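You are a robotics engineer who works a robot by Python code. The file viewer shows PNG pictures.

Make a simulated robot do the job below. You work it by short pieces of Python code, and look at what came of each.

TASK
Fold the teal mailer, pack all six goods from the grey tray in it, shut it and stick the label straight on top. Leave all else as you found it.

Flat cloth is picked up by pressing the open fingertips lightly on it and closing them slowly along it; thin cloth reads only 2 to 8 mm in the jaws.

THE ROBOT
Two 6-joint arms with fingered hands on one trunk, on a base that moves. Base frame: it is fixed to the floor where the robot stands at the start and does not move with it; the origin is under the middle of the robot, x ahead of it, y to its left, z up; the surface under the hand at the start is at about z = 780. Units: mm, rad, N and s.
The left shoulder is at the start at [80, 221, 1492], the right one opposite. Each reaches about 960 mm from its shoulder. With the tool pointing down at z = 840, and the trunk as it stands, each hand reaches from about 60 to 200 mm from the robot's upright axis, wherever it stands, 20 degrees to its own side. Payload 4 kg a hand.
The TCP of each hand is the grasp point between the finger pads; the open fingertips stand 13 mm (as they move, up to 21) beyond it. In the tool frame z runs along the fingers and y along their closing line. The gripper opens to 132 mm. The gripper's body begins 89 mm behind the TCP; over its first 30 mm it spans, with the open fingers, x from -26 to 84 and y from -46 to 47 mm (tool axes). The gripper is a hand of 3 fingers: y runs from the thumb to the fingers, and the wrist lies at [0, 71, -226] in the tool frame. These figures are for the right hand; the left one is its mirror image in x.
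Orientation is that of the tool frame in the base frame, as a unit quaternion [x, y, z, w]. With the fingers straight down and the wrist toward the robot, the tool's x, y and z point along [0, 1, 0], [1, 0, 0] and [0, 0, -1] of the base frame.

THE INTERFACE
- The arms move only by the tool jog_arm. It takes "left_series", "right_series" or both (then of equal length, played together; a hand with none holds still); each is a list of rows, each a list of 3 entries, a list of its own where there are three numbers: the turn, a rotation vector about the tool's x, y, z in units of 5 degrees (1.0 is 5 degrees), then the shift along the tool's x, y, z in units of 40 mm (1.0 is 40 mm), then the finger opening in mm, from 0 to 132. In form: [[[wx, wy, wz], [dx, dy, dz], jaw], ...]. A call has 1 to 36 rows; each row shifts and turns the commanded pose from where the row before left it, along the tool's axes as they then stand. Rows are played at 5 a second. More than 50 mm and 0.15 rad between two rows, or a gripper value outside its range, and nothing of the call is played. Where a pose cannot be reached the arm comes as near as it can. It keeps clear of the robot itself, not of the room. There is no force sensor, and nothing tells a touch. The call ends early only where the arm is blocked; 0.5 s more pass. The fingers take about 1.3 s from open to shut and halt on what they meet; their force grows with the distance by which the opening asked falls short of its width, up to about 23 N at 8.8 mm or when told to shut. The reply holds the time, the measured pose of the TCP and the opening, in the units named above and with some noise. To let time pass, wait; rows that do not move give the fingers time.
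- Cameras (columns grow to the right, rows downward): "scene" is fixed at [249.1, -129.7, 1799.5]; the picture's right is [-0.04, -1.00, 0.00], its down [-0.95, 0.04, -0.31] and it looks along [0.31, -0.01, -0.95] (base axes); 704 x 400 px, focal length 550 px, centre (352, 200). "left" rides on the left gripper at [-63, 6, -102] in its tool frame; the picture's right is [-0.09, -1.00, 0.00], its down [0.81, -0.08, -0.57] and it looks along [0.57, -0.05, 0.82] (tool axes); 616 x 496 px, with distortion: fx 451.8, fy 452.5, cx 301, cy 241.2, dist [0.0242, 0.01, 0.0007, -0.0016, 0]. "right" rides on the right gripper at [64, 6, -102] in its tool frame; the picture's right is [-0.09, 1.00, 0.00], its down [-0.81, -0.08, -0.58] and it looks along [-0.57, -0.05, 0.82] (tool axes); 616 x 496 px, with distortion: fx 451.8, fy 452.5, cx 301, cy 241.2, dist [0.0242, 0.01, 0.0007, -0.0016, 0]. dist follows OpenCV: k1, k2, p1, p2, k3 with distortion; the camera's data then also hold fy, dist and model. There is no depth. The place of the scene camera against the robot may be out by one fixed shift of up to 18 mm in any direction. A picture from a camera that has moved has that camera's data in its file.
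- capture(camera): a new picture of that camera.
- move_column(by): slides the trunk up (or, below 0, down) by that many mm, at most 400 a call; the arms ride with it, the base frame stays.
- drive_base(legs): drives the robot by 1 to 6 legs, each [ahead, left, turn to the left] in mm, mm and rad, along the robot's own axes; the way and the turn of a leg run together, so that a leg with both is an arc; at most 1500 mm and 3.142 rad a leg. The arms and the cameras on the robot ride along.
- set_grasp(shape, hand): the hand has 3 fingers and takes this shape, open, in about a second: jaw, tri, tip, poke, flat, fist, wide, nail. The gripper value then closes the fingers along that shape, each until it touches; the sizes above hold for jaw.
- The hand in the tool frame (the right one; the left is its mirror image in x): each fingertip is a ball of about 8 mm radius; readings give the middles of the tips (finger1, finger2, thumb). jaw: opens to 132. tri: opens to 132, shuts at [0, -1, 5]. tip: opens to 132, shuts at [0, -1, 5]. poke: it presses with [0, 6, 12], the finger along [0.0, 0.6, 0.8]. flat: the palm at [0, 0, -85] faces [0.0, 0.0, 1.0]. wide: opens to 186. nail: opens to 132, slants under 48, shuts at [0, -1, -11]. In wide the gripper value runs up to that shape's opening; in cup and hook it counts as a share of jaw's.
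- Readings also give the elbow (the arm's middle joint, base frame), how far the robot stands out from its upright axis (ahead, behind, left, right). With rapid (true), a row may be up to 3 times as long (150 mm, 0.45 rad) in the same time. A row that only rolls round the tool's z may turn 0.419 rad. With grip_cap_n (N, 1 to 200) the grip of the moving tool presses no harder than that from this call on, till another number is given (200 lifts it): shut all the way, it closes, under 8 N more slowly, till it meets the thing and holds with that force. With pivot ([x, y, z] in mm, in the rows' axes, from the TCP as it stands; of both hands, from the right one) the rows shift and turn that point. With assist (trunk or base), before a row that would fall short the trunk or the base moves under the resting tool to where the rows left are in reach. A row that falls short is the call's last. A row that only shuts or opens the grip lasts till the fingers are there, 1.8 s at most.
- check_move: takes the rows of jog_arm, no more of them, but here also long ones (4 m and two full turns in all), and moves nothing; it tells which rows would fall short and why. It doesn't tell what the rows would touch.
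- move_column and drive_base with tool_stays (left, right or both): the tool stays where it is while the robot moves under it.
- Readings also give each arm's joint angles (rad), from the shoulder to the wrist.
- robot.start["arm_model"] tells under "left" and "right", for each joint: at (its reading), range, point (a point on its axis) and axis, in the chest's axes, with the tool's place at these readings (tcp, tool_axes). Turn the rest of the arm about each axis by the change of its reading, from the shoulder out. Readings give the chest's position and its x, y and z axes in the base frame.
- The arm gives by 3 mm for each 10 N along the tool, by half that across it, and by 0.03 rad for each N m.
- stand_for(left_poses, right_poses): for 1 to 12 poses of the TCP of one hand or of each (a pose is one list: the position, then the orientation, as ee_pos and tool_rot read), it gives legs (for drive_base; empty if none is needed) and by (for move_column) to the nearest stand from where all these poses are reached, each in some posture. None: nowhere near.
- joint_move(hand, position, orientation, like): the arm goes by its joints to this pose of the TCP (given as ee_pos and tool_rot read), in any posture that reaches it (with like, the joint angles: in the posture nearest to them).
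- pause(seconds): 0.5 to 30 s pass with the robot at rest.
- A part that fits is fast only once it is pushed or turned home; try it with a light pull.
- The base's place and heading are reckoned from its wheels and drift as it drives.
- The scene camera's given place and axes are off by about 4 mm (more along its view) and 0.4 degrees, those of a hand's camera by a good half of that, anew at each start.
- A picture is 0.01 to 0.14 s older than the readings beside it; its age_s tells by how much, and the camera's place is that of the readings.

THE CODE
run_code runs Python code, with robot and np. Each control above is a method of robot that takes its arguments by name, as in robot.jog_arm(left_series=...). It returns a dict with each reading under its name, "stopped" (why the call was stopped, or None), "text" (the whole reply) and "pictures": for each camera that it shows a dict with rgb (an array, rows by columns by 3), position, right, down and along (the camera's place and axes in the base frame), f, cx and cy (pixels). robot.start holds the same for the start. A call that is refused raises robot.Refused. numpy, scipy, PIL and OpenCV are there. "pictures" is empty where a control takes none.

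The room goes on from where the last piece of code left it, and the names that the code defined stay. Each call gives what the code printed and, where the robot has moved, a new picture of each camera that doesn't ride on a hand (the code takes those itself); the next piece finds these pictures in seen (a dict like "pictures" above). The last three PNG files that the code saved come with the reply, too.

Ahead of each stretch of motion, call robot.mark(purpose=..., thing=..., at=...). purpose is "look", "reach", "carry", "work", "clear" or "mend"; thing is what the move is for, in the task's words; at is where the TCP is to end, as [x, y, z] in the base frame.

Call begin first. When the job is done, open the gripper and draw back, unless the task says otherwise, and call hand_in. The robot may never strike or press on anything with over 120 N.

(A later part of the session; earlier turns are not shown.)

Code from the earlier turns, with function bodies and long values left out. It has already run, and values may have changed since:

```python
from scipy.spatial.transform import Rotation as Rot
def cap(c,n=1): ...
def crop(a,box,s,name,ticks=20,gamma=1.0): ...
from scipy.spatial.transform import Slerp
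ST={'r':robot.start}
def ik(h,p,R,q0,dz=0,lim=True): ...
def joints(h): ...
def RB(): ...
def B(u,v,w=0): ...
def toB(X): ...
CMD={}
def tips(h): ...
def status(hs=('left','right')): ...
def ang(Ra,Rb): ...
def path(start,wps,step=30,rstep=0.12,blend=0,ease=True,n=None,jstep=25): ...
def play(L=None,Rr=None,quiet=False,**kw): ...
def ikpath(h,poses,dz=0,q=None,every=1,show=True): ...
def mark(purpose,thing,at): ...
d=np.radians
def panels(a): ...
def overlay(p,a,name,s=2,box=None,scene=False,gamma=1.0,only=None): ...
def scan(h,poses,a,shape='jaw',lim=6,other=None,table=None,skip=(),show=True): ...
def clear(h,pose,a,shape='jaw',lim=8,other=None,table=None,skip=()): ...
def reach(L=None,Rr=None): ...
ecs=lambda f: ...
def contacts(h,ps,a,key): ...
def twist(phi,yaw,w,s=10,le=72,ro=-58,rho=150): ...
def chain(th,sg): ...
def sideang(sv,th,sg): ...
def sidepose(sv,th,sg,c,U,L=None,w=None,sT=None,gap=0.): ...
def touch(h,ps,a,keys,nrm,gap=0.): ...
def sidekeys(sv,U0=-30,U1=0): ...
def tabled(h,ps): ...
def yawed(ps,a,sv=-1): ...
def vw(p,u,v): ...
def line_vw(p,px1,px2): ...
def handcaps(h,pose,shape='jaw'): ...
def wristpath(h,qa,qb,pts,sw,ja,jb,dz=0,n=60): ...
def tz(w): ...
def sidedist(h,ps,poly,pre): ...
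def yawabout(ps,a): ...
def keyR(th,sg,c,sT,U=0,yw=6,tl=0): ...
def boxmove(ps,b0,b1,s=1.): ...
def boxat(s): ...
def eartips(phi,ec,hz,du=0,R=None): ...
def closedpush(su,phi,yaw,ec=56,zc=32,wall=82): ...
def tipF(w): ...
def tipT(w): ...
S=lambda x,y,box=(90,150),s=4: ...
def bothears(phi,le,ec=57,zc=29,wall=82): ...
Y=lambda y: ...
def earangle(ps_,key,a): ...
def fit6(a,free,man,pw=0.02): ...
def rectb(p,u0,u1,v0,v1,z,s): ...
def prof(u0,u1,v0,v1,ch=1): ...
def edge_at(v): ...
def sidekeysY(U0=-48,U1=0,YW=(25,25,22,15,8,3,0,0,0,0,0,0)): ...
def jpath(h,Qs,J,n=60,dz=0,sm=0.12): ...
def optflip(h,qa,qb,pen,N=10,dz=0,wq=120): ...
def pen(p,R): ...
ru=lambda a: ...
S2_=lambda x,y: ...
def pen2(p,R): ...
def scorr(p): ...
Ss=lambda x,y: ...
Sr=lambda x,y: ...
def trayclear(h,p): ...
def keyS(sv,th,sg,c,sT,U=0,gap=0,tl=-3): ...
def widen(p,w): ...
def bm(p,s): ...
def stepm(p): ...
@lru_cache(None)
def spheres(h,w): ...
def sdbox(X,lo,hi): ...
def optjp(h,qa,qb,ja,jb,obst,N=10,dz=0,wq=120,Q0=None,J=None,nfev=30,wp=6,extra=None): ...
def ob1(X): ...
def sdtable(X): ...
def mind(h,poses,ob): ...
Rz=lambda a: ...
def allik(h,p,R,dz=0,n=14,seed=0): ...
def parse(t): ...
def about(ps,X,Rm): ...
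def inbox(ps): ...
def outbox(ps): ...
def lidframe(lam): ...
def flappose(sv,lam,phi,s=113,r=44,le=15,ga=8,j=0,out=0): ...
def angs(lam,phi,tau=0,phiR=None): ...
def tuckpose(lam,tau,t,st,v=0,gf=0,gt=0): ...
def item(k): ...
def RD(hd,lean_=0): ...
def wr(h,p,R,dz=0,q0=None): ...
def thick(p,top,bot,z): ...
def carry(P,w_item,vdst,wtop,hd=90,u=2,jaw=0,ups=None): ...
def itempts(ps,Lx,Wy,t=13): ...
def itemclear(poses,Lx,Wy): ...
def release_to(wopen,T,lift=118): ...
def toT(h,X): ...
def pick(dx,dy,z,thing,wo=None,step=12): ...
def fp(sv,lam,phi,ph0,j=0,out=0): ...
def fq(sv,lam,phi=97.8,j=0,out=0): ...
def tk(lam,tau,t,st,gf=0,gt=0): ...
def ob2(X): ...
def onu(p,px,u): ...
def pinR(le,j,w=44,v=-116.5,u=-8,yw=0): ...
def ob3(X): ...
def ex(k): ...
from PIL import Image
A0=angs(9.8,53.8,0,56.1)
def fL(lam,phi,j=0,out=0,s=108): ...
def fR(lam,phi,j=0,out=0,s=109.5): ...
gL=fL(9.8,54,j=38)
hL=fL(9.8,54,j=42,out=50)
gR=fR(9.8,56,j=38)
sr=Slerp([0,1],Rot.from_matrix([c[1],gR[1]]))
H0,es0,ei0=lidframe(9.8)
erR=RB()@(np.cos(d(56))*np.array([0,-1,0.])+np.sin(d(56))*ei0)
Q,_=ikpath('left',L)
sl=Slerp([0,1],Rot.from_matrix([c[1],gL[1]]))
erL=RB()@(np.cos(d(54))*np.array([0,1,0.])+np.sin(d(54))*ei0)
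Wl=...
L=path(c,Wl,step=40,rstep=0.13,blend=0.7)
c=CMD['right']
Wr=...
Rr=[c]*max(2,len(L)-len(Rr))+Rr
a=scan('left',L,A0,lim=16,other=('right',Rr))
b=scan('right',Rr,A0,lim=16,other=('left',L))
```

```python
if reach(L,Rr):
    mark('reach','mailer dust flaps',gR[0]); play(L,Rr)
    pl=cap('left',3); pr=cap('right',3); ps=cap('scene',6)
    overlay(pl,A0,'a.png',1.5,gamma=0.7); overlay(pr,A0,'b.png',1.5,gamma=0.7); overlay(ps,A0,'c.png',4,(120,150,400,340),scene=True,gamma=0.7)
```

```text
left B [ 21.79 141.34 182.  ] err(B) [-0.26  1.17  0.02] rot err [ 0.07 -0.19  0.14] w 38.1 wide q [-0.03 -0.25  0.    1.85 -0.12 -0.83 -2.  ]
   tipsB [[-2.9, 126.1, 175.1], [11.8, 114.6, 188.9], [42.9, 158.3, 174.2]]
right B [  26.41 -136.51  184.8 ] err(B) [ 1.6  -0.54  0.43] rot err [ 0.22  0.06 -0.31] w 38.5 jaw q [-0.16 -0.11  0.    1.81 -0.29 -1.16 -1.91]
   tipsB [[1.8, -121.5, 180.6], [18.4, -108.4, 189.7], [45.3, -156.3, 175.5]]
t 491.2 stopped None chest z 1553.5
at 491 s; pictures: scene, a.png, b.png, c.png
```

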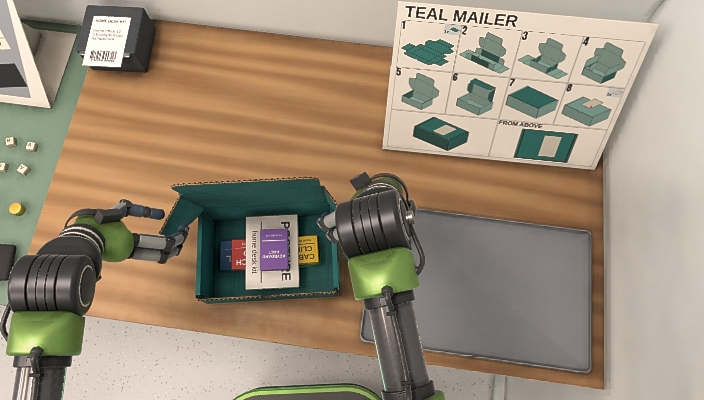

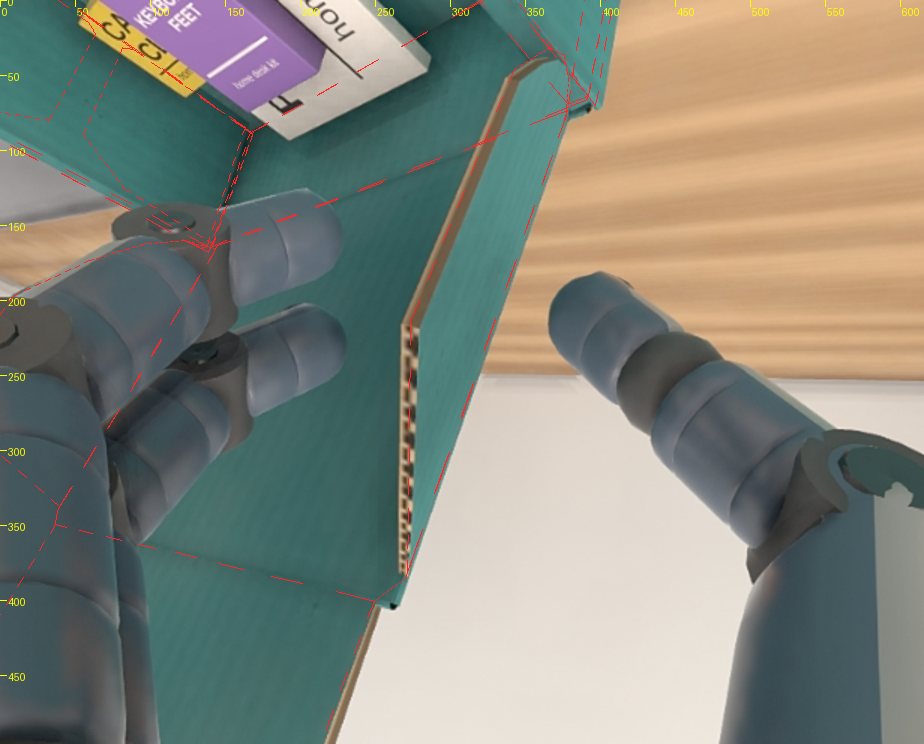

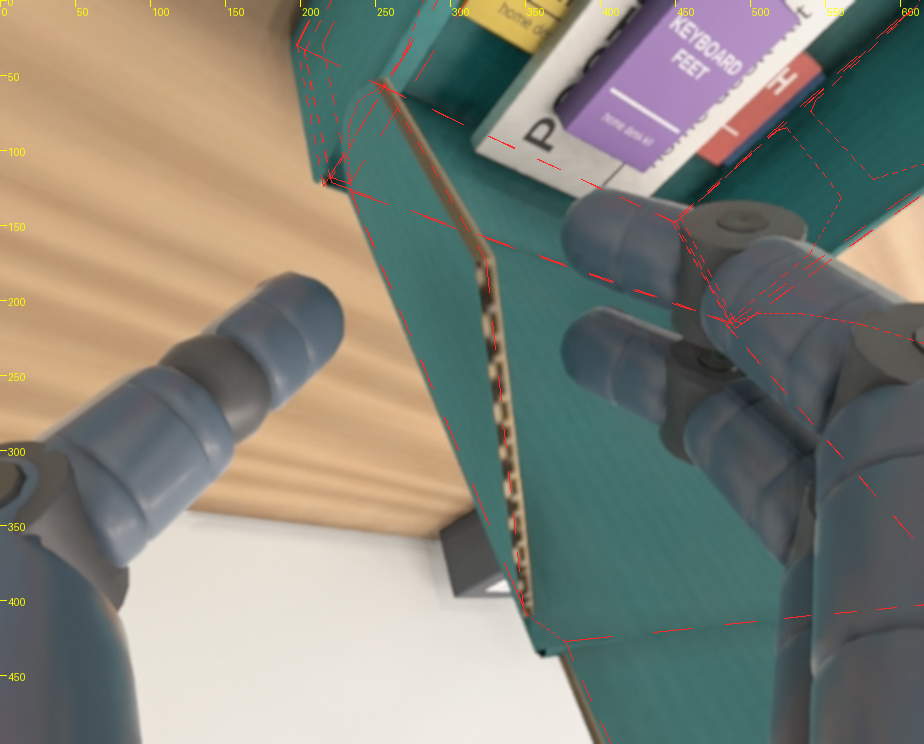

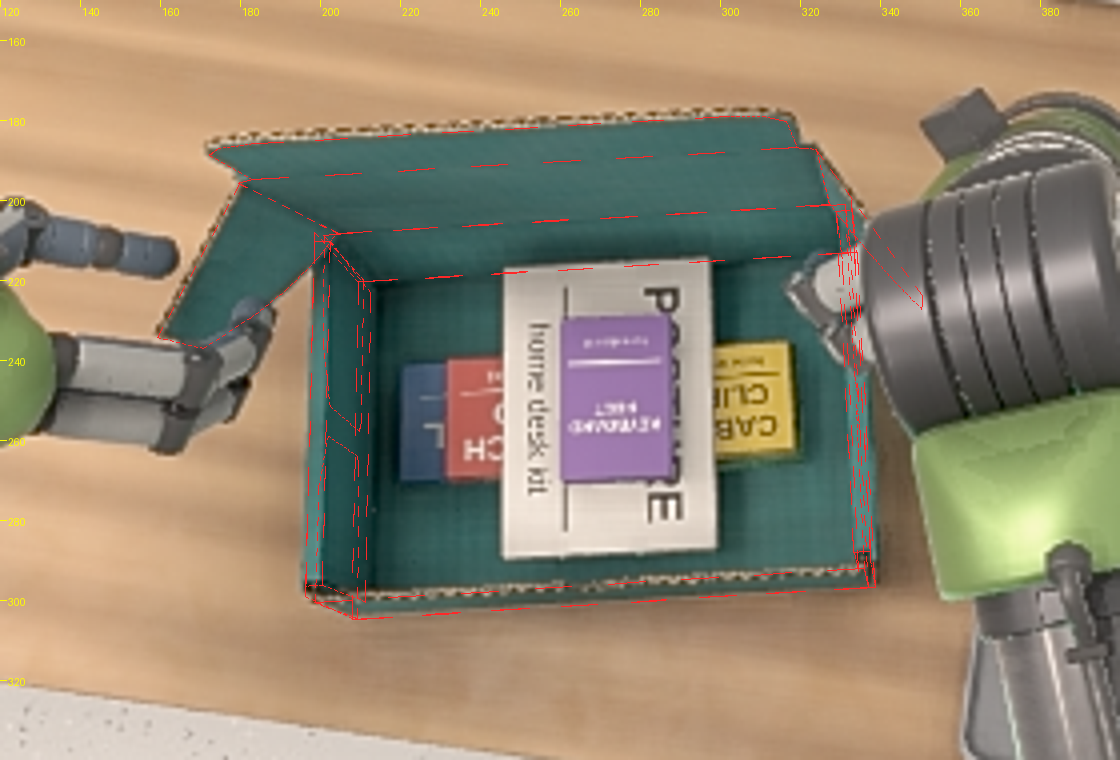

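```python
l0=fL(9.8,54); r0=fR(9.8,56)
KF=[(8,0.02),(5,0.1),(2,0.24),(0.3,0.42),(-0.5,0.62),(-0.5,0.8),(-0.5,0.94),(0,1)]
L=[[l0[0],l0[1],16],l0,l0,l0]+[fL(l,54+43.5*t) for l,t in KF]
Rr=[[r0[0],r0[1],16],r0,r0,r0]+[fR(l,56+41.5*t) for l,t in KF]
print([round(float(np.degrees(ang(L[i][1],L[i+1][1]))),1) for i in range(len(L)-1)])
if reach(L,Rr):
    mark('work','mailer dust flaps, fold in',Rr[-1][0])
    play(L[:4],Rr[:4],grip_cap_n=8,quiet=True); print(ST['r']['left_gripper_width'] if 'left_gripper_width' in ST['r'] else '')
    play(L[4:],Rr[4:],grip_cap_n=6)
    pl=cap('left',3); pr=cap('right',3); ps=cap('scene',6)
    aa=angs(0,97.5)
    overlay(pl,aa,'a.png',1.5,gamma=0.7); overlay(pr,aa,'b.png',1.5,gamma=0.7); overlay(ps,aa,'c.png',4,(120,150,400,340),scene=True,gamma=0.7)
```

```text
[0.0, 0.0, 0.0, 2.0, 4.6, 6.8, 8.0, 8.7, 7.8, 6.1, 2.7]

Traceback (most recent call last):
  File "code324", line 9, in <module>
    play(L[4:],Rr[4:],grip_cap_n=6)
    ~~~~^^^^^^^^^^^^^^^^^^^^^^^^^^^
  File "code8", line 63, in play
    r=upd(robot.jog_arm(**a,**kw)); LOG.append(r['text'])
          ~~~~~~~~~~~~~^^^^^^^^^^
Refused: row 5 steps farther than a row can; nothing moved
at 494 s; pictures: scene
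```

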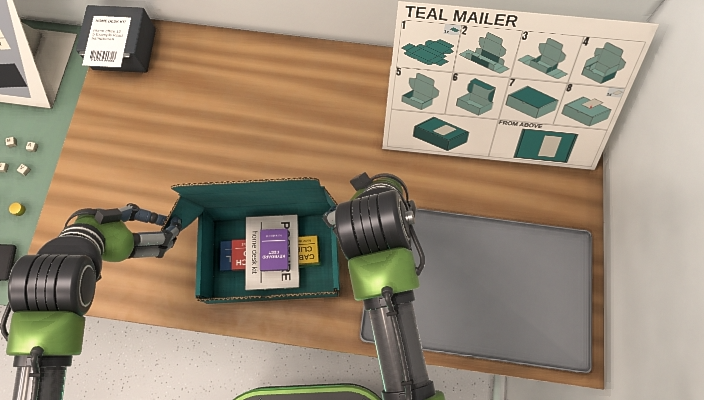

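```python
status()
KF=[(8,0.02),(5,0.1),(2,0.22),(0.3,0.38),(-0.5,0.55),(-0.5,0.72),(-0.5,0.87),(-0.3,0.96),(0,1)]
L=[fL(l,54+43.5*t) for l,t in KF]; Rr=[fR(l,56+41.5*t) for l,t in KF]
play(L,Rr,grip_cap_n=6)
pl=cap('left',3); pr=cap('right',3); ps=cap('scene',6)
aa=angs(0,97.5)
overlay(pl,aa,'a.png',1.5,gamma=0.7); overlay(pr,aa,'b.png',1.5,gamma=0.7); overlay(ps,aa,'c.png',4,(120,150,400,340),scene=True,gamma=0.7)
```

```text
left B [ 21.99 141.24 182.  ] err(B) [-0.07  1.06  0.02] rot err [ 0.07 -0.19  0.14] w 0.0 wide q [-0.03 -0.25  0.    1.85 -0.12 -0.82 -2.  ]
   tipsB [[10.4, 139.5, 171.7], [26.7, 127.2, 185.5], [29.3, 145.0, 177.8]]
right B [  26.21 -136.6   184.6 ] err(B) [ 1.4  -0.64  0.23] rot err [ 0.22  0.06 -0.31] w 0.1 jaw q [-0.16 -0.11  0.    1.81 -0.29 -1.16 -1.91]
   tipsB [[14.0, -136.3, 177.3], [31.5, -121.7, 186.7], [32.3, -140.9, 179.4]]
t 494.0 stopped None chest z 1553.5
left B [ 31.99 106.73 191.7 ] err(B) [1.26 2.36 1.28] rot err [ 0.13 -0.26  0.1 ] w 0.0 wide q [-0.38 -0.13  0.    1.82 -0.58 -1.48 -0.95]
   tipsB [[23.6, 96.4, 183.5], [45.5, 100.2, 194.4], [34.0, 114.0, 185.8]]
right B [  37.34 -105.82  193.9 ] err(B) [ 1.65 -0.8   1.6 ] rot err [ 0.08 -0.25 -0.14] w 0.1 jaw q [-0.32  0.03  0.    1.72 -0.45 -1.68 -1.16]
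   tipsB [[27.8, -96.9, 187.5], [51.4, -98.3, 195.1], [38.3, -114.1, 187.4]]
t 496.3 stopped None chest z 1553.5
at 496 s; pictures: scene, a.png, b.png, c.png
```

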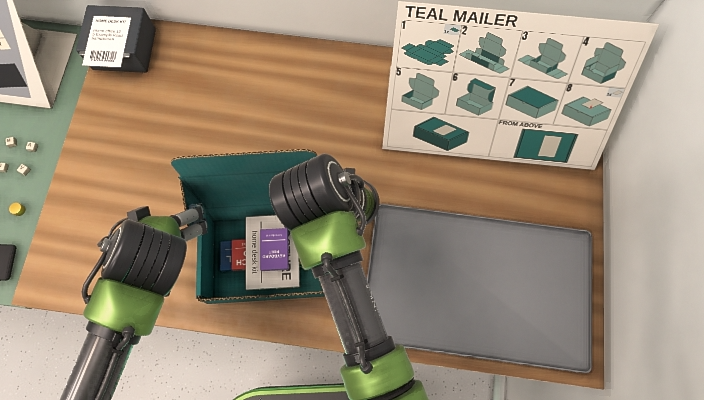

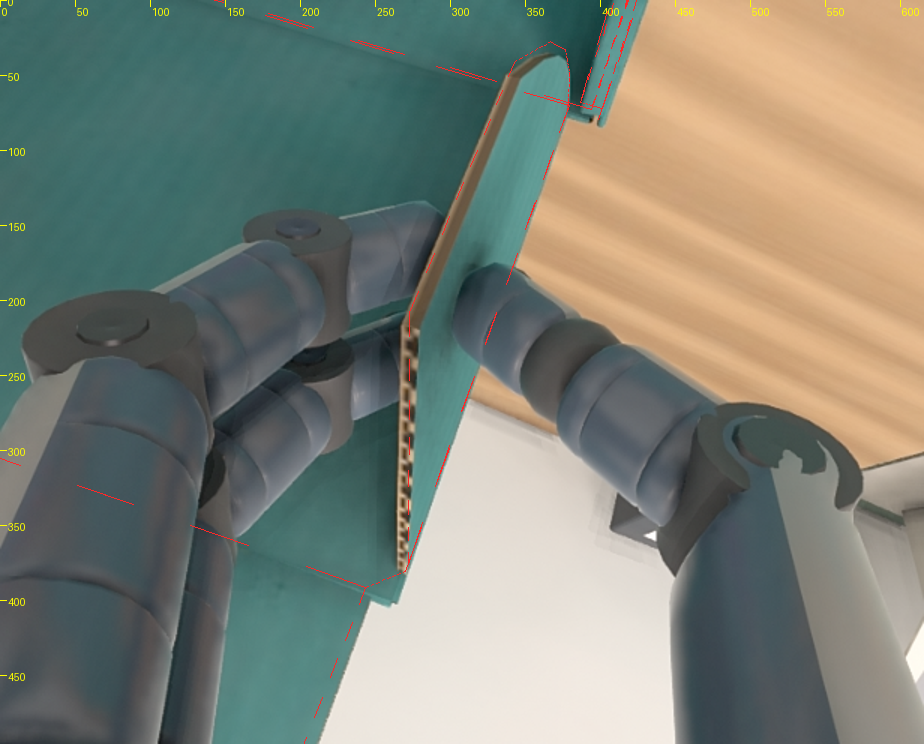

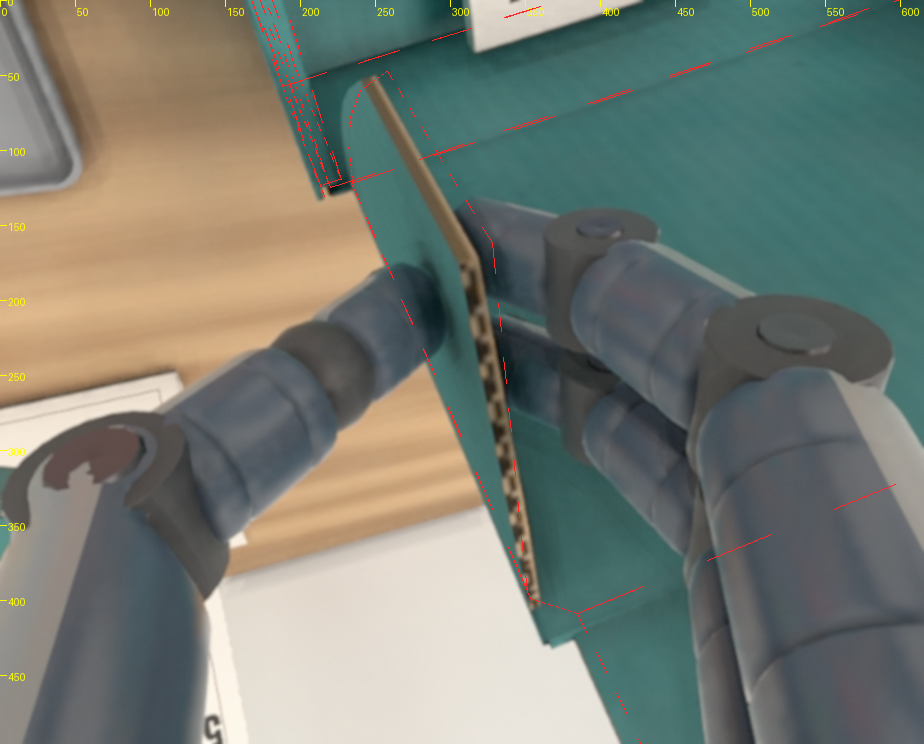

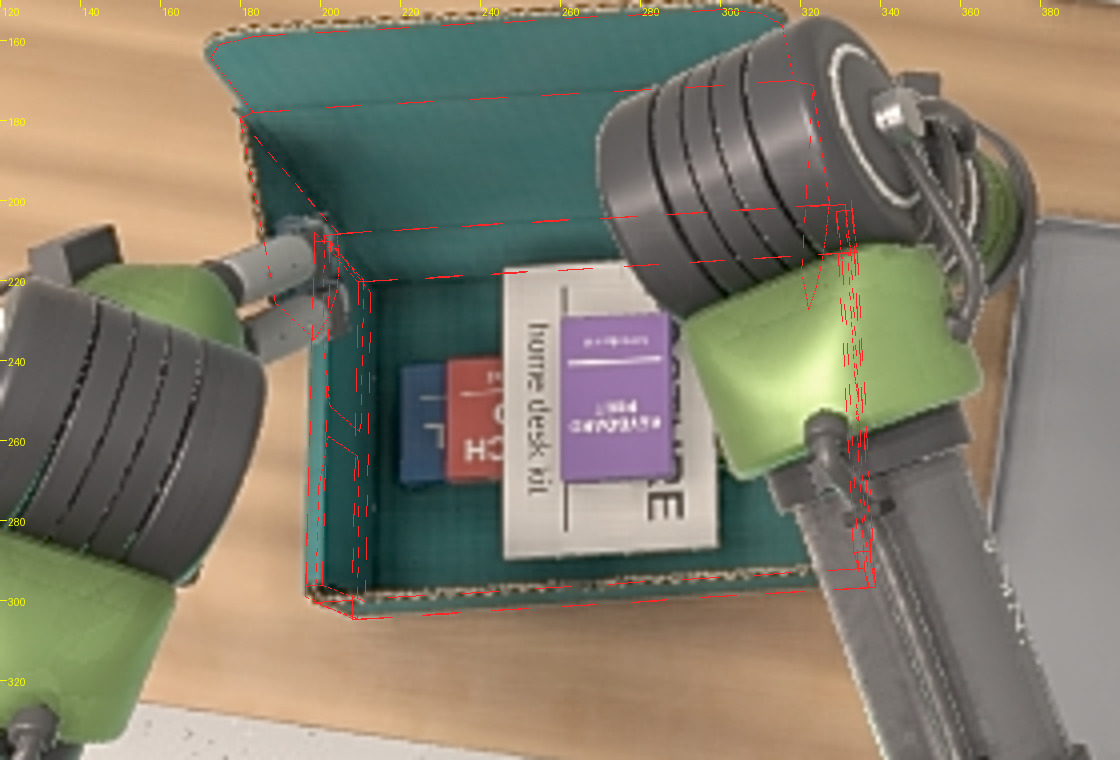

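```python
pr0=cap('right',6); pl0=cap('left',6)
def gl(l,phi=97.5,**k): return fL(l,phi,s=108+1.2*l/50,**k)
def gr(l,phi=98,**k): return fR(l,phi,s=109.5+1.2*l/50,**k)
ls=[1.5,5,10,15,20,24,27,28]
L=[gl(l) for l in ls]; Rr=[gr(l) for l in ls]
mark('work','mailer lid, tip forward with the dust flaps inside',gr(50)[0])
play(L,Rr,grip_cap_n=6)
pl=cap('left',4); pr=cap('right',6); ps=cap('scene',6)
aa=angs(28,97.5)
overlay(pl,aa,'a.png',1.5,gamma=0.7); overlay(pr,aa,'b.png',1.5,gamma=0.7)
im=Image.new('RGB',(1400,900)); im.paste(crop(pr0,(160,0,276,150),6,None,10,gamma=0.55),(0,0)); im.paste(crop(pr,(160,0,276,150),6,None,10,gamma=0.55),(700,0)); im.save('c.png')
```

```text
left B [-14.85 105.29 155.1 ] err(B) [1.45 0.92 0.56] rot err [-0.12 -0.21  0.2 ] w 0.0 wide q [-0.61 -0.37  0.    1.69 -1.05 -1.1  -0.17]
   tipsB [[-18.4, 94.9, 144.0], [-4.2, 98.8, 163.8], [-10.4, 112.5, 150.8]]
right B [ -10.47 -105.85  159.4 ] err(B) [ 2.29 -1.21  0.84] rot err [ 0.24 -0.1   0.09] w 0.1 jaw q [-0.49 -0.32  0.    1.8  -0.73 -1.17 -0.61]
   tipsB [[-15.7, -95.7, 150.5], [1.4, -98.5, 167.1], [-6.6, -114.1, 154.0]]
t 498.6 stopped None chest z 1553.5
at 499 s; pictures: scene, a.png, b.png, c.png
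```

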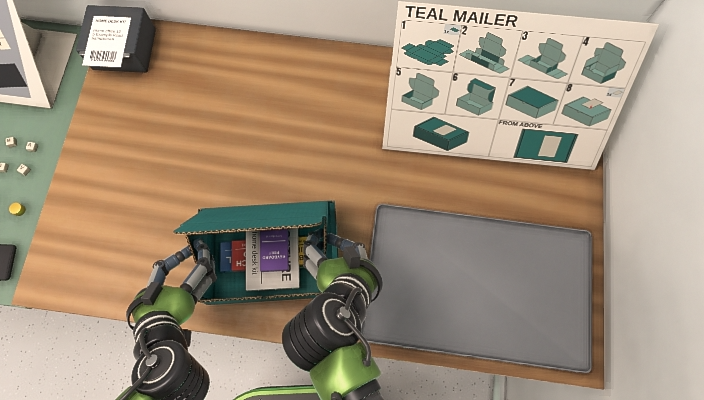

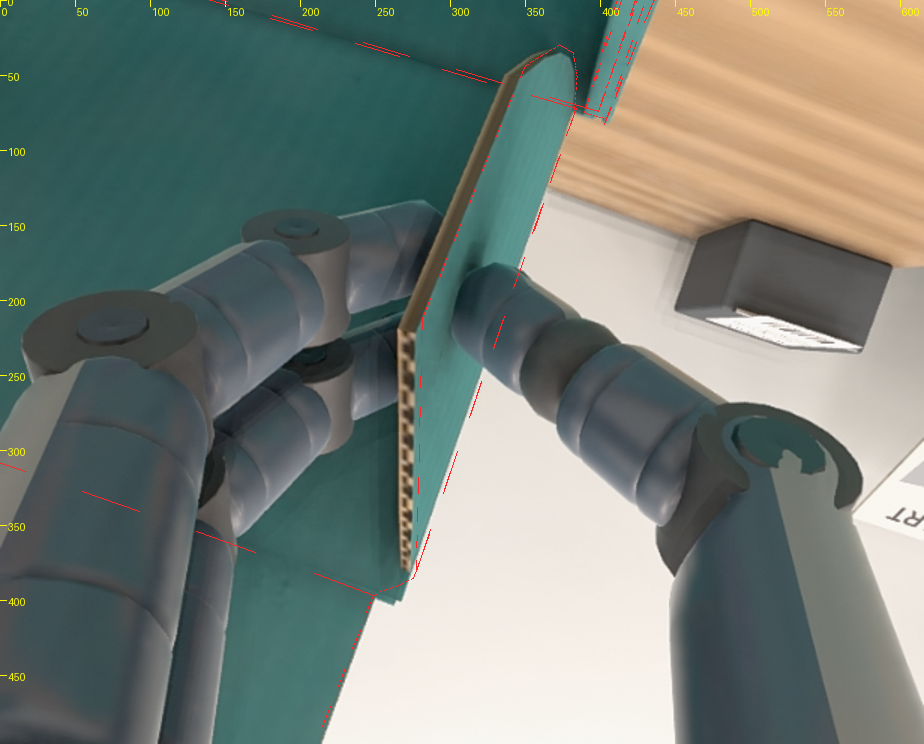

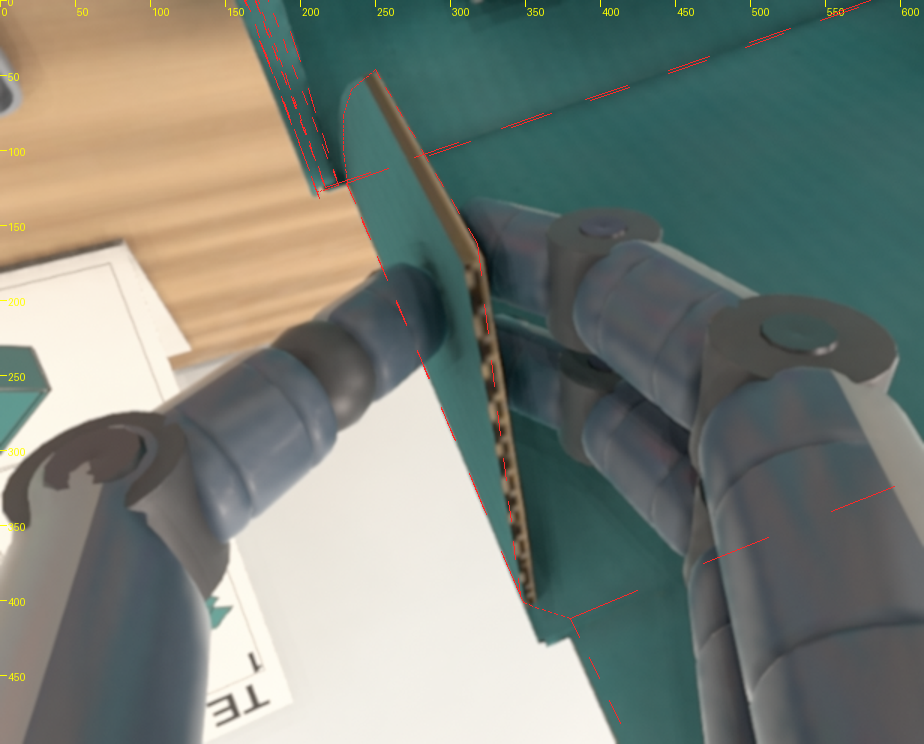

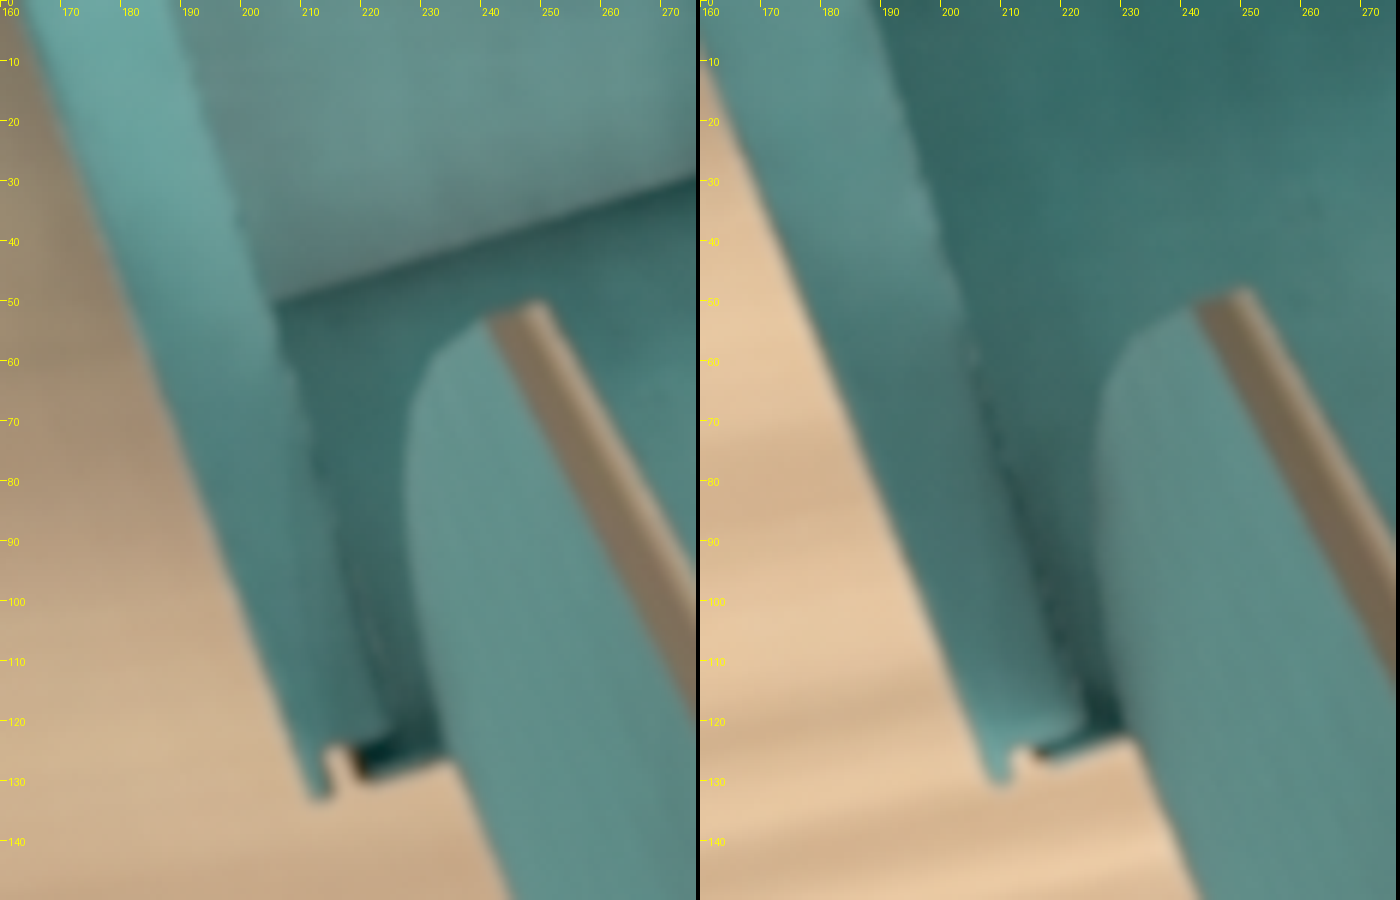

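```python
ls=[29.5,33,37.5,42,46,49,50]
L=[gl(l) for l in ls]; Rr=[gr(l) for l in ls]
if reach(L,Rr):
    play(L,Rr,grip_cap_n=6)
    pl=cap('left',4); pr=cap('right',6); ps=cap('scene',8)
    aa=angs(50,97.5)
    im=Image.new('RGB',(1232,1400)); im.paste(overlay(pl,aa,None,1,gamma=0.7),(0,0)); im.paste(overlay(pr,aa,None,1,gamma=0.7),(616,0))
    im.paste(crop(pl,(345,0,445,150),6,None,10,gamma=0.55),(0,500)); im.paste(crop(pr,(160,0,260,150),6,None,10,gamma=0.55),(616,500)); im.save('a.png')
    overlay(ps,aa,'c.png',4.5,(120,170,400,370),scene=True,gamma=0.7,only=['lid','tuck','F','base','rL','rR'])
```

```text
left B [-39.19 103.68 114.  ] err(B) [-1.05 -0.69  0.92] rot err [ 0.01 -0.06  0.02] w 0.0 wide q [-0.81 -0.29  0.    1.2  -1.55 -1.2   0.64]
   tipsB [[-38.4, 93.3, 102.3], [-33.4, 97.0, 125.8], [-33.4, 110.9, 111.7]]
right B [ -36.88 -105.81  119.5 ] err(B) [-0.51 -1.17  1.37] rot err [ 0.3  -0.13 -0.06] w 0.1 jaw q [-0.69 -0.37  0.    1.48 -1.29 -1.    0.2 ]
   tipsB [[-38.4, -95.6, 109.3], [-28.7, -98.5, 131.1], [-31.3, -114.1, 116.0]]
t 500.6 stopped None chest z 1553.5
at 501 s; pictures: scene, a.png, c.png
```

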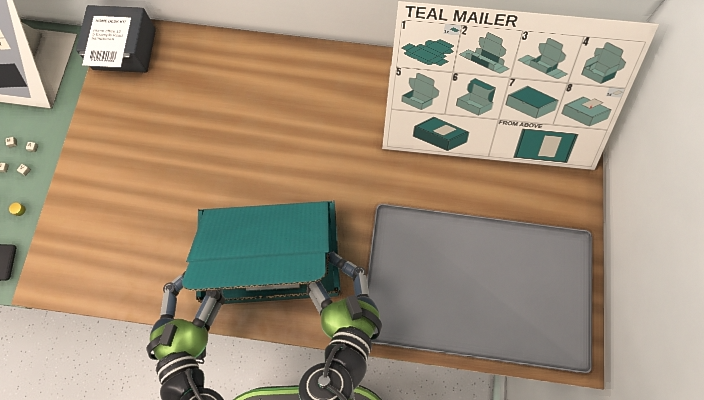

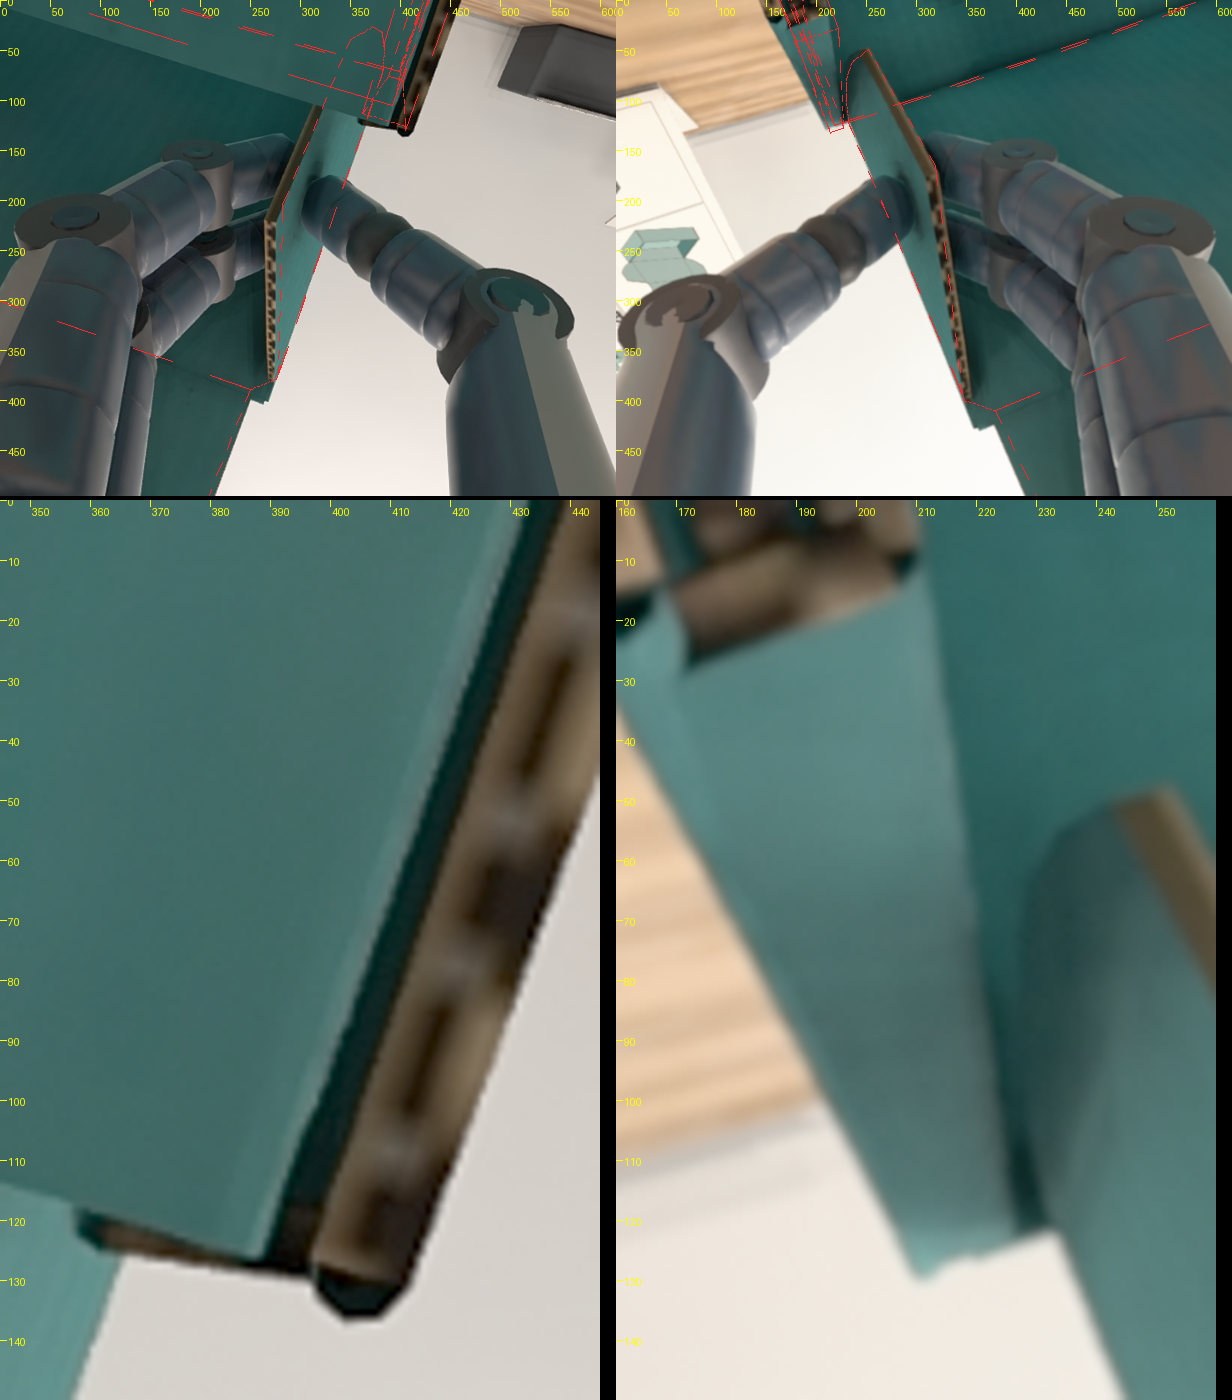

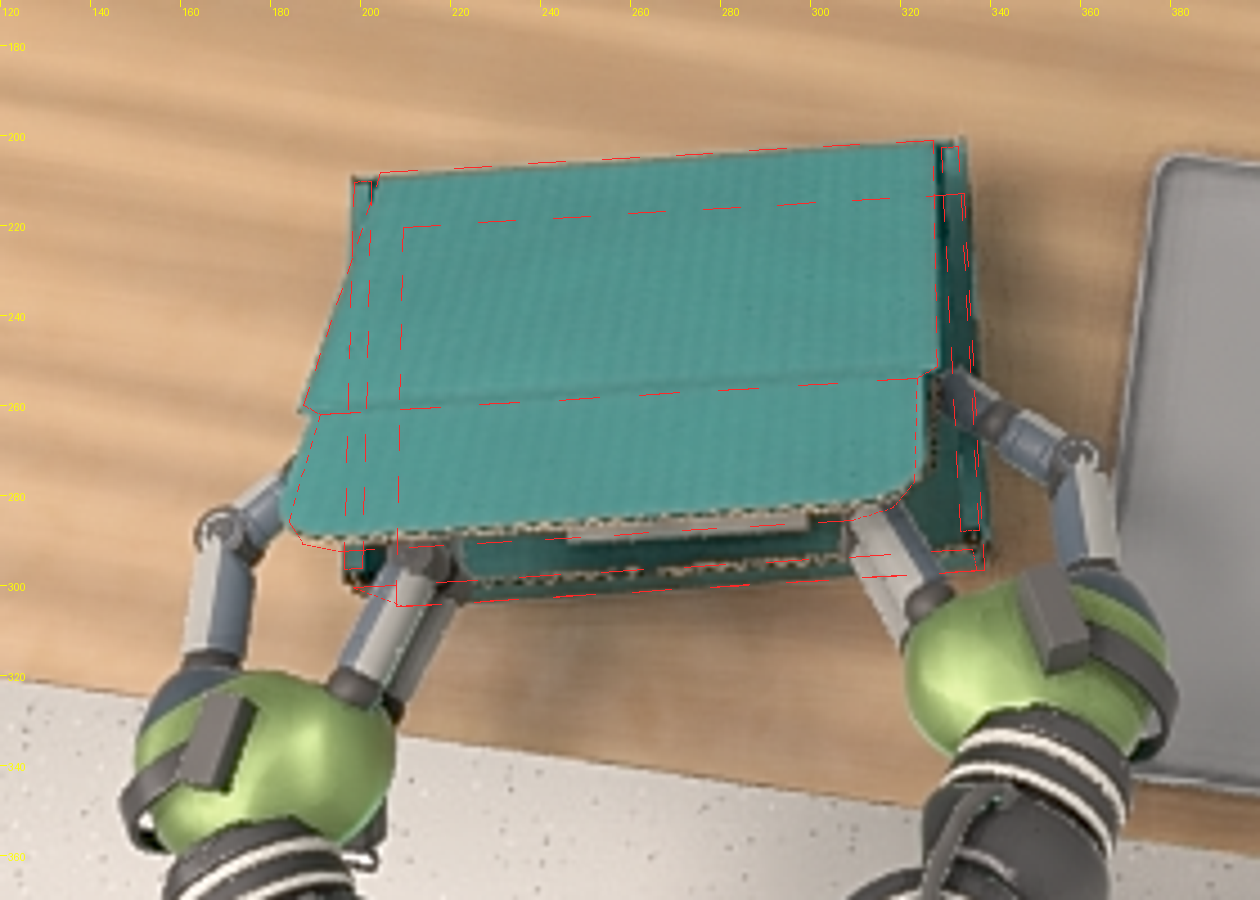

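```python
LAM=49.0
aL=angs(LAM,97,-1,89)
c=CMD['right']; zt=c[1][:,2]; vR=RB()[:,1]
o1=[c[0]-5*vR,c[1],26]; o2=[c[0]-9*vR-zt*48+[0,0,4],c[1],26]
def tk(lam,tau,t,st,gf=0,gt=0,v=15): return tuckpose(lam,tau,t,st,v=v,gf=gf,gt=gt)
hv=tk(LAM,0,60,100,20,22); ct=tk(LAM,0,60,100,3,6)
qa,_=ik('right',o2[0],o2[1],joints('right')); qb,e=ik('right',hv[0],hv[1],np.array([-.5,.28,0,1.36,-.04,-1.55,-2.67])); print(qa,qb,e)
TK2=[(LAM,0,60,100),(LAM,25,60,102),(LAM,52,56,107),(54,75,50,112),(59,95,46,118),(63,105,43,122),(70,103,30,125),(80,95,15,128),(90,87,0,130)]
for v in (-15,15,30):
    q=qb
    for k in TK2:
        p_=tk(*k,v=v); q,e=ik('right',p_[0],p_[1],q); print(v,k,np.round(q,2),round(float(e),2),round(p_[2]))
```

```text
[-0.73 -0.5   0.    1.62 -1.27 -1.05  0.19] [-0.47  0.42  0.    1.2  -0.   -1.62 -2.69] 3.116358985797173e-13
-15 (49.0, 0, 60, 100) [-0.43  0.36  0.    1.25  0.01 -1.62 -2.73] 0.0 98
-15 (49.0, 25, 60, 102) [-0.48  0.19  0.    1.5  -0.1  -1.5  -2.68] 0.0 98
-15 (49.0, 52, 56, 107) [-0.56  0.04  0.    1.66 -0.25 -1.29 -2.59] 0.0 85
-15 (54, 75, 50, 112) [-0.67 -0.12  0.    1.73 -0.53 -1.01 -2.35] 0.0 69
-15 (59, 95, 46, 118) [-0.81 -0.23  0.    1.68 -1.02 -0.83 -1.87] 0.0 54
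-15 (63, 105, 43, 122) [-0.9  -0.26  0.    1.58 -1.4  -0.85 -1.49] 0.0 45
-15 (70, 103, 30, 125) [-0.91 -0.26  0.    1.56 -1.38 -0.85 -1.49] 0.0 35
-15 (80, 95, 15, 128) [-0.89 -0.24  0.    1.55 -1.24 -0.83 -1.59] 0.0 26
-15 (90, 87, 0, 130) [-0.8  -0.2   0.    1.55 -0.94 -0.8  -1.87] 0.0 19
15 (49.0, 0, 60, 100) [-0.48  0.4   0.    1.19  0.01 -1.6  -2.68] 0.0 98
15 (49.0, 25, 60, 102) [-0.54  0.23  0.    1.44 -0.11 -1.49 -2.62] 0.0 98
15 (49.0, 52, 56, 107) [-0.62  0.08  0.    1.61 -0.27 -1.3  -2.52] 0.0 85
15 (54, 75, 50, 112) [-0.74 -0.07  0.    1.68 -0.56 -1.05 -2.28] 0.0 69
15 (59, 95, 46, 118) [-0.88 -0.17  0.    1.63 -1.03 -0.89 -1.83] 0.0 54
15 (63, 105, 43, 122) [-0.97 -0.2   0.    1.52 -1.38 -0.91 -1.49] 0.0 45
15 (70, 103, 30, 125) [-0.98 -0.2   0.    1.51 -1.37 -0.92 -1.48] 0.0 35
15 (80, 95, 15, 128) [-0.95 -0.18  0.    1.5  -1.24 -0.89 -1.57] 0.0 26
15 (90, 87, 0, 130) [-0.87 -0.14  0.    1.49 -0.95 -0.86 -1.83] 0.0 19
30 (49.0, 0, 60, 100) [-0.51  0.42  0.    1.16  0.01 -1.59 -2.65] 0.0 98
30 (49.0, 25, 60, 102) [-0.57  0.25  0.    1.41 -0.11 -1.48 -2.59] 0.0 98
30 (49.0, 52, 56, 107) [-0.65  0.11  0.    1.58 -0.28 -1.31 -2.49] 0.0 85
30 (54, 75, 50, 112) [-0.77 -0.05  0.    1.65 -0.58 -1.06 -2.25] 0.0 69
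30 (59, 95, 46, 118) [-0.91 -0.14  0.    1.6  -1.04 -0.92 -1.81] 0.0 54
30 (63, 105, 43, 122) [-1.   -0.17  0.    1.5  -1.38 -0.94 -1.48] 0.0 45
30 (70, 103, 30, 125) [-1.01 -0.16  0.    1.48 -1.36 -0.94 -1.48] 0.0 35
30 (80, 95, 15, 128) [-0.98 -0.15  0.    1.47 -1.24 -0.92 -1.57] 0.0 26
30 (90, 87, 0, 130) [-0.9  -0.11  0.    1.47 -0.96 -0.88 -1.8 ] 0.0 19
at 501 s; pictures: none, as the robot has not moved
```

```python
H_,es_,ei_=lidframe(LAM); Lsp,Lr=spheres('left',0); LX=CMD['left'][0]+Lsp@CMD['left'][1].T
Qm=[qa]; S2=Slerp([0,1],Rot.from_matrix([o2[1],hv[1]]))
for ps_ in ([B(-100,-165,160),S2(0.2).as_matrix()],[B(-80,-160,225),S2(0.55).as_matrix()],[B(-42,-80,245),S2(0.85).as_matrix()]):
    Qm.append(ik('right',ps_[0],ps_[1],Qm[-1])[0])
Qm=np.array(Qm+[qb]); print(np.degrees(ang(o2[1],hv[1])))
Q0=np.array([[np.interp(s,np.linspace(0,1,5),Qm[:,i]) for i in range(7)] for s in np.linspace(0,1,11)])
Q,J=optjp('right',qa,qb,26,hv[2],ob2,Q0=Q0,J=np.interp(np.arange(11),[0,4,10],[26,36,hv[2]]))
Rj,QQ=jpath('right',Q,J,n=60,sm=0.06)
Rr=[[c[0]-1.5*vR,c[1],14],o1]+path(o1,[o2+[22]]+Rj+[ct+[10]],step=40,rstep=0.135,blend=0.3)
print(len(Rr),[list(map(int,toB(p[0]))) for p in Rr]); scan('right',Rr[2:],aL,lim=14,other=('left',[CMD['left']])); Qq,_=ikpath('right',Rr); print(np.round(Qq[:,[0,1,3,4,5,6]].T,2)); print(reach(None,Rr))
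```

```text
123.39604281905171
24 [[-36, -106, 118], [-36, -109, 118], [-45, -113, 122], [-63, -120, 132], [-75, -130, 142], [-63, -148, 155], [-47, -162, 169], [-31, -165, 183], [-16, -159, 193], [-5, -149, 201], [1, -135, 205], [5, -120, 207], [7, -105, 208], [7, -89, 208], [7, -75, 208], [6, -61, 207], [4, -47, 207], [1, -33, 207], [-2, -20, 207], [-6, -7, 207], [-10, 4, 208], [-16, 14, 207], [-23, 14, 200], [-26, 14, 196]]
right near: [(2.0, 21, 'f1d', 'tuck'), (2.0, 21, 'f2d', 'tuck'), (6.5, 21, 'thd', 'lid'), (7.7, 0, 'f2d', 'dR'), (11.4, 0, 'f1d', 'dR'), (12.2, 0, 'thd', 'dR')]
right ik err max 0.0 at 6 min [-0.71 -0.51  0.    1.21 -1.3  -1.62 -2.69] max [-0.3   0.42  0.    1.95 -0.   -0.97  0.2 ] end [-0.49  0.39  0.    1.22 -0.01 -1.6  -2.68]
[[-0.67 -0.66 -0.67 -0.7  -0.71 -0.56 -0.43 -0.36 -0.32 -0.3  -0.3  -0.3  -0.31 -0.32 -0.33 -0.35 -0.36 -0.38 -0.4  -0.43 -0.45 -0.47 -0.48 -0.49]
 [-0.36 -0.36 -0.39 -0.45 -0.5  -0.51 -0.48 -0.43 -0.37 -0.3  -0.24 -0.17 -0.11 -0.05  0.01  0.07  0.13  0.19  0.25  0.31  0.37  0.42  0.4   0.39]
 [ 1.46  1.46  1.5   1.57  1.64  1.75  1.84  1.9   1.94  1.95  1.94  1.91  1.88  1.83  1.78  1.72  1.65  1.57  1.48  1.39  1.29  1.21  1.22  1.22]
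 [-1.3  -1.3  -1.29 -1.28 -1.25 -1.15 -1.02 -0.89 -0.77 -0.66 -0.57 -0.5  -0.43 -0.37 -0.31 -0.25 -0.2  -0.16 -0.11 -0.07 -0.03 -0.   -0.   -0.01]
 [-0.99 -0.97 -0.99 -1.02 -1.04 -0.99 -0.97 -0.99 -1.04 -1.11 -1.17 -1.23 -1.29 -1.34 -1.39 -1.44 -1.49 -1.52 -1.56 -1.58 -1.61 -1.62 -1.6  -1.6 ]
 [ 0.2   0.2   0.19  0.19  0.14 -0.18 -0.52 -0.84 -1.11 -1.33 -1.52 -1.68 -1.82 -1.94 -2.06 -2.16 -2.26 -2.36 -2.45 -2.53 -2.62 -2.69 -2.68 -2.68]]
True
at 501 s; pictures: scene
```

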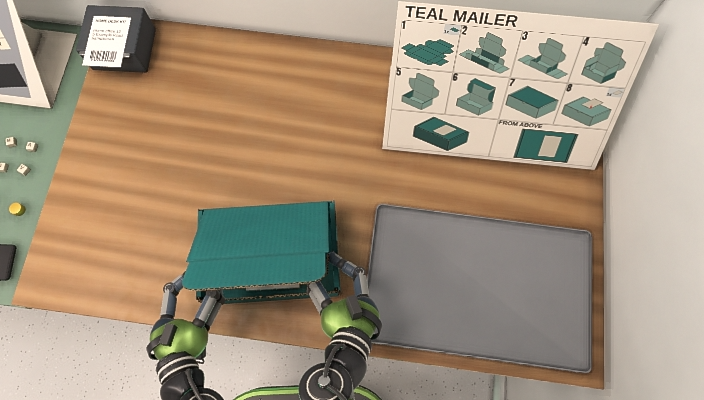

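```python
mark('reach','mailer tuck flap',ct[0])
play([CMD['left']]*len(Rr),Rr,grip_cap_n=12)
pl=cap('left',4); pr=cap('right',4); ps=cap('scene',8)
overlay(pl,aL,'a.png',1.4,gamma=0.7); overlay(pr,aL,'b.png',1.4,gamma=0.7)
overlay(ps,aL,'c.png',4,(120,120,420,370),scene=True,gamma=0.7,only=['lid','tuck','F','base','rL','rR'])
```

```text
left B [-37.56 105.05 114.4 ] err(B) [0.58 0.68 1.32] rot err [ 0.01 -0.06  0.02] w 0.0 wide q [-0.81 -0.29  0.    1.2  -1.55 -1.21  0.64]
   tipsB [[-36.9, 96.0, 103.3], [-31.7, 98.4, 126.2], [-32.4, 111.5, 112.9]]
right B [-25.71  14.79 198.7 ] err(B) [ 0.61 -0.21  2.  ] rot err [ 0.15  0.25 -0.02] w 98.7 jaw q [-0.48  0.37  0.    1.26 -0.   -1.62 -2.68]
   tipsB [[-73.0, 3.1, 230.9], [-74.4, 26.4, 230.0], [15.9, 14.4, 158.7]]
t 505.8 stopped None chest z 1553.0
at 506 s; pictures: scene, a.png, b.png, c.png
```

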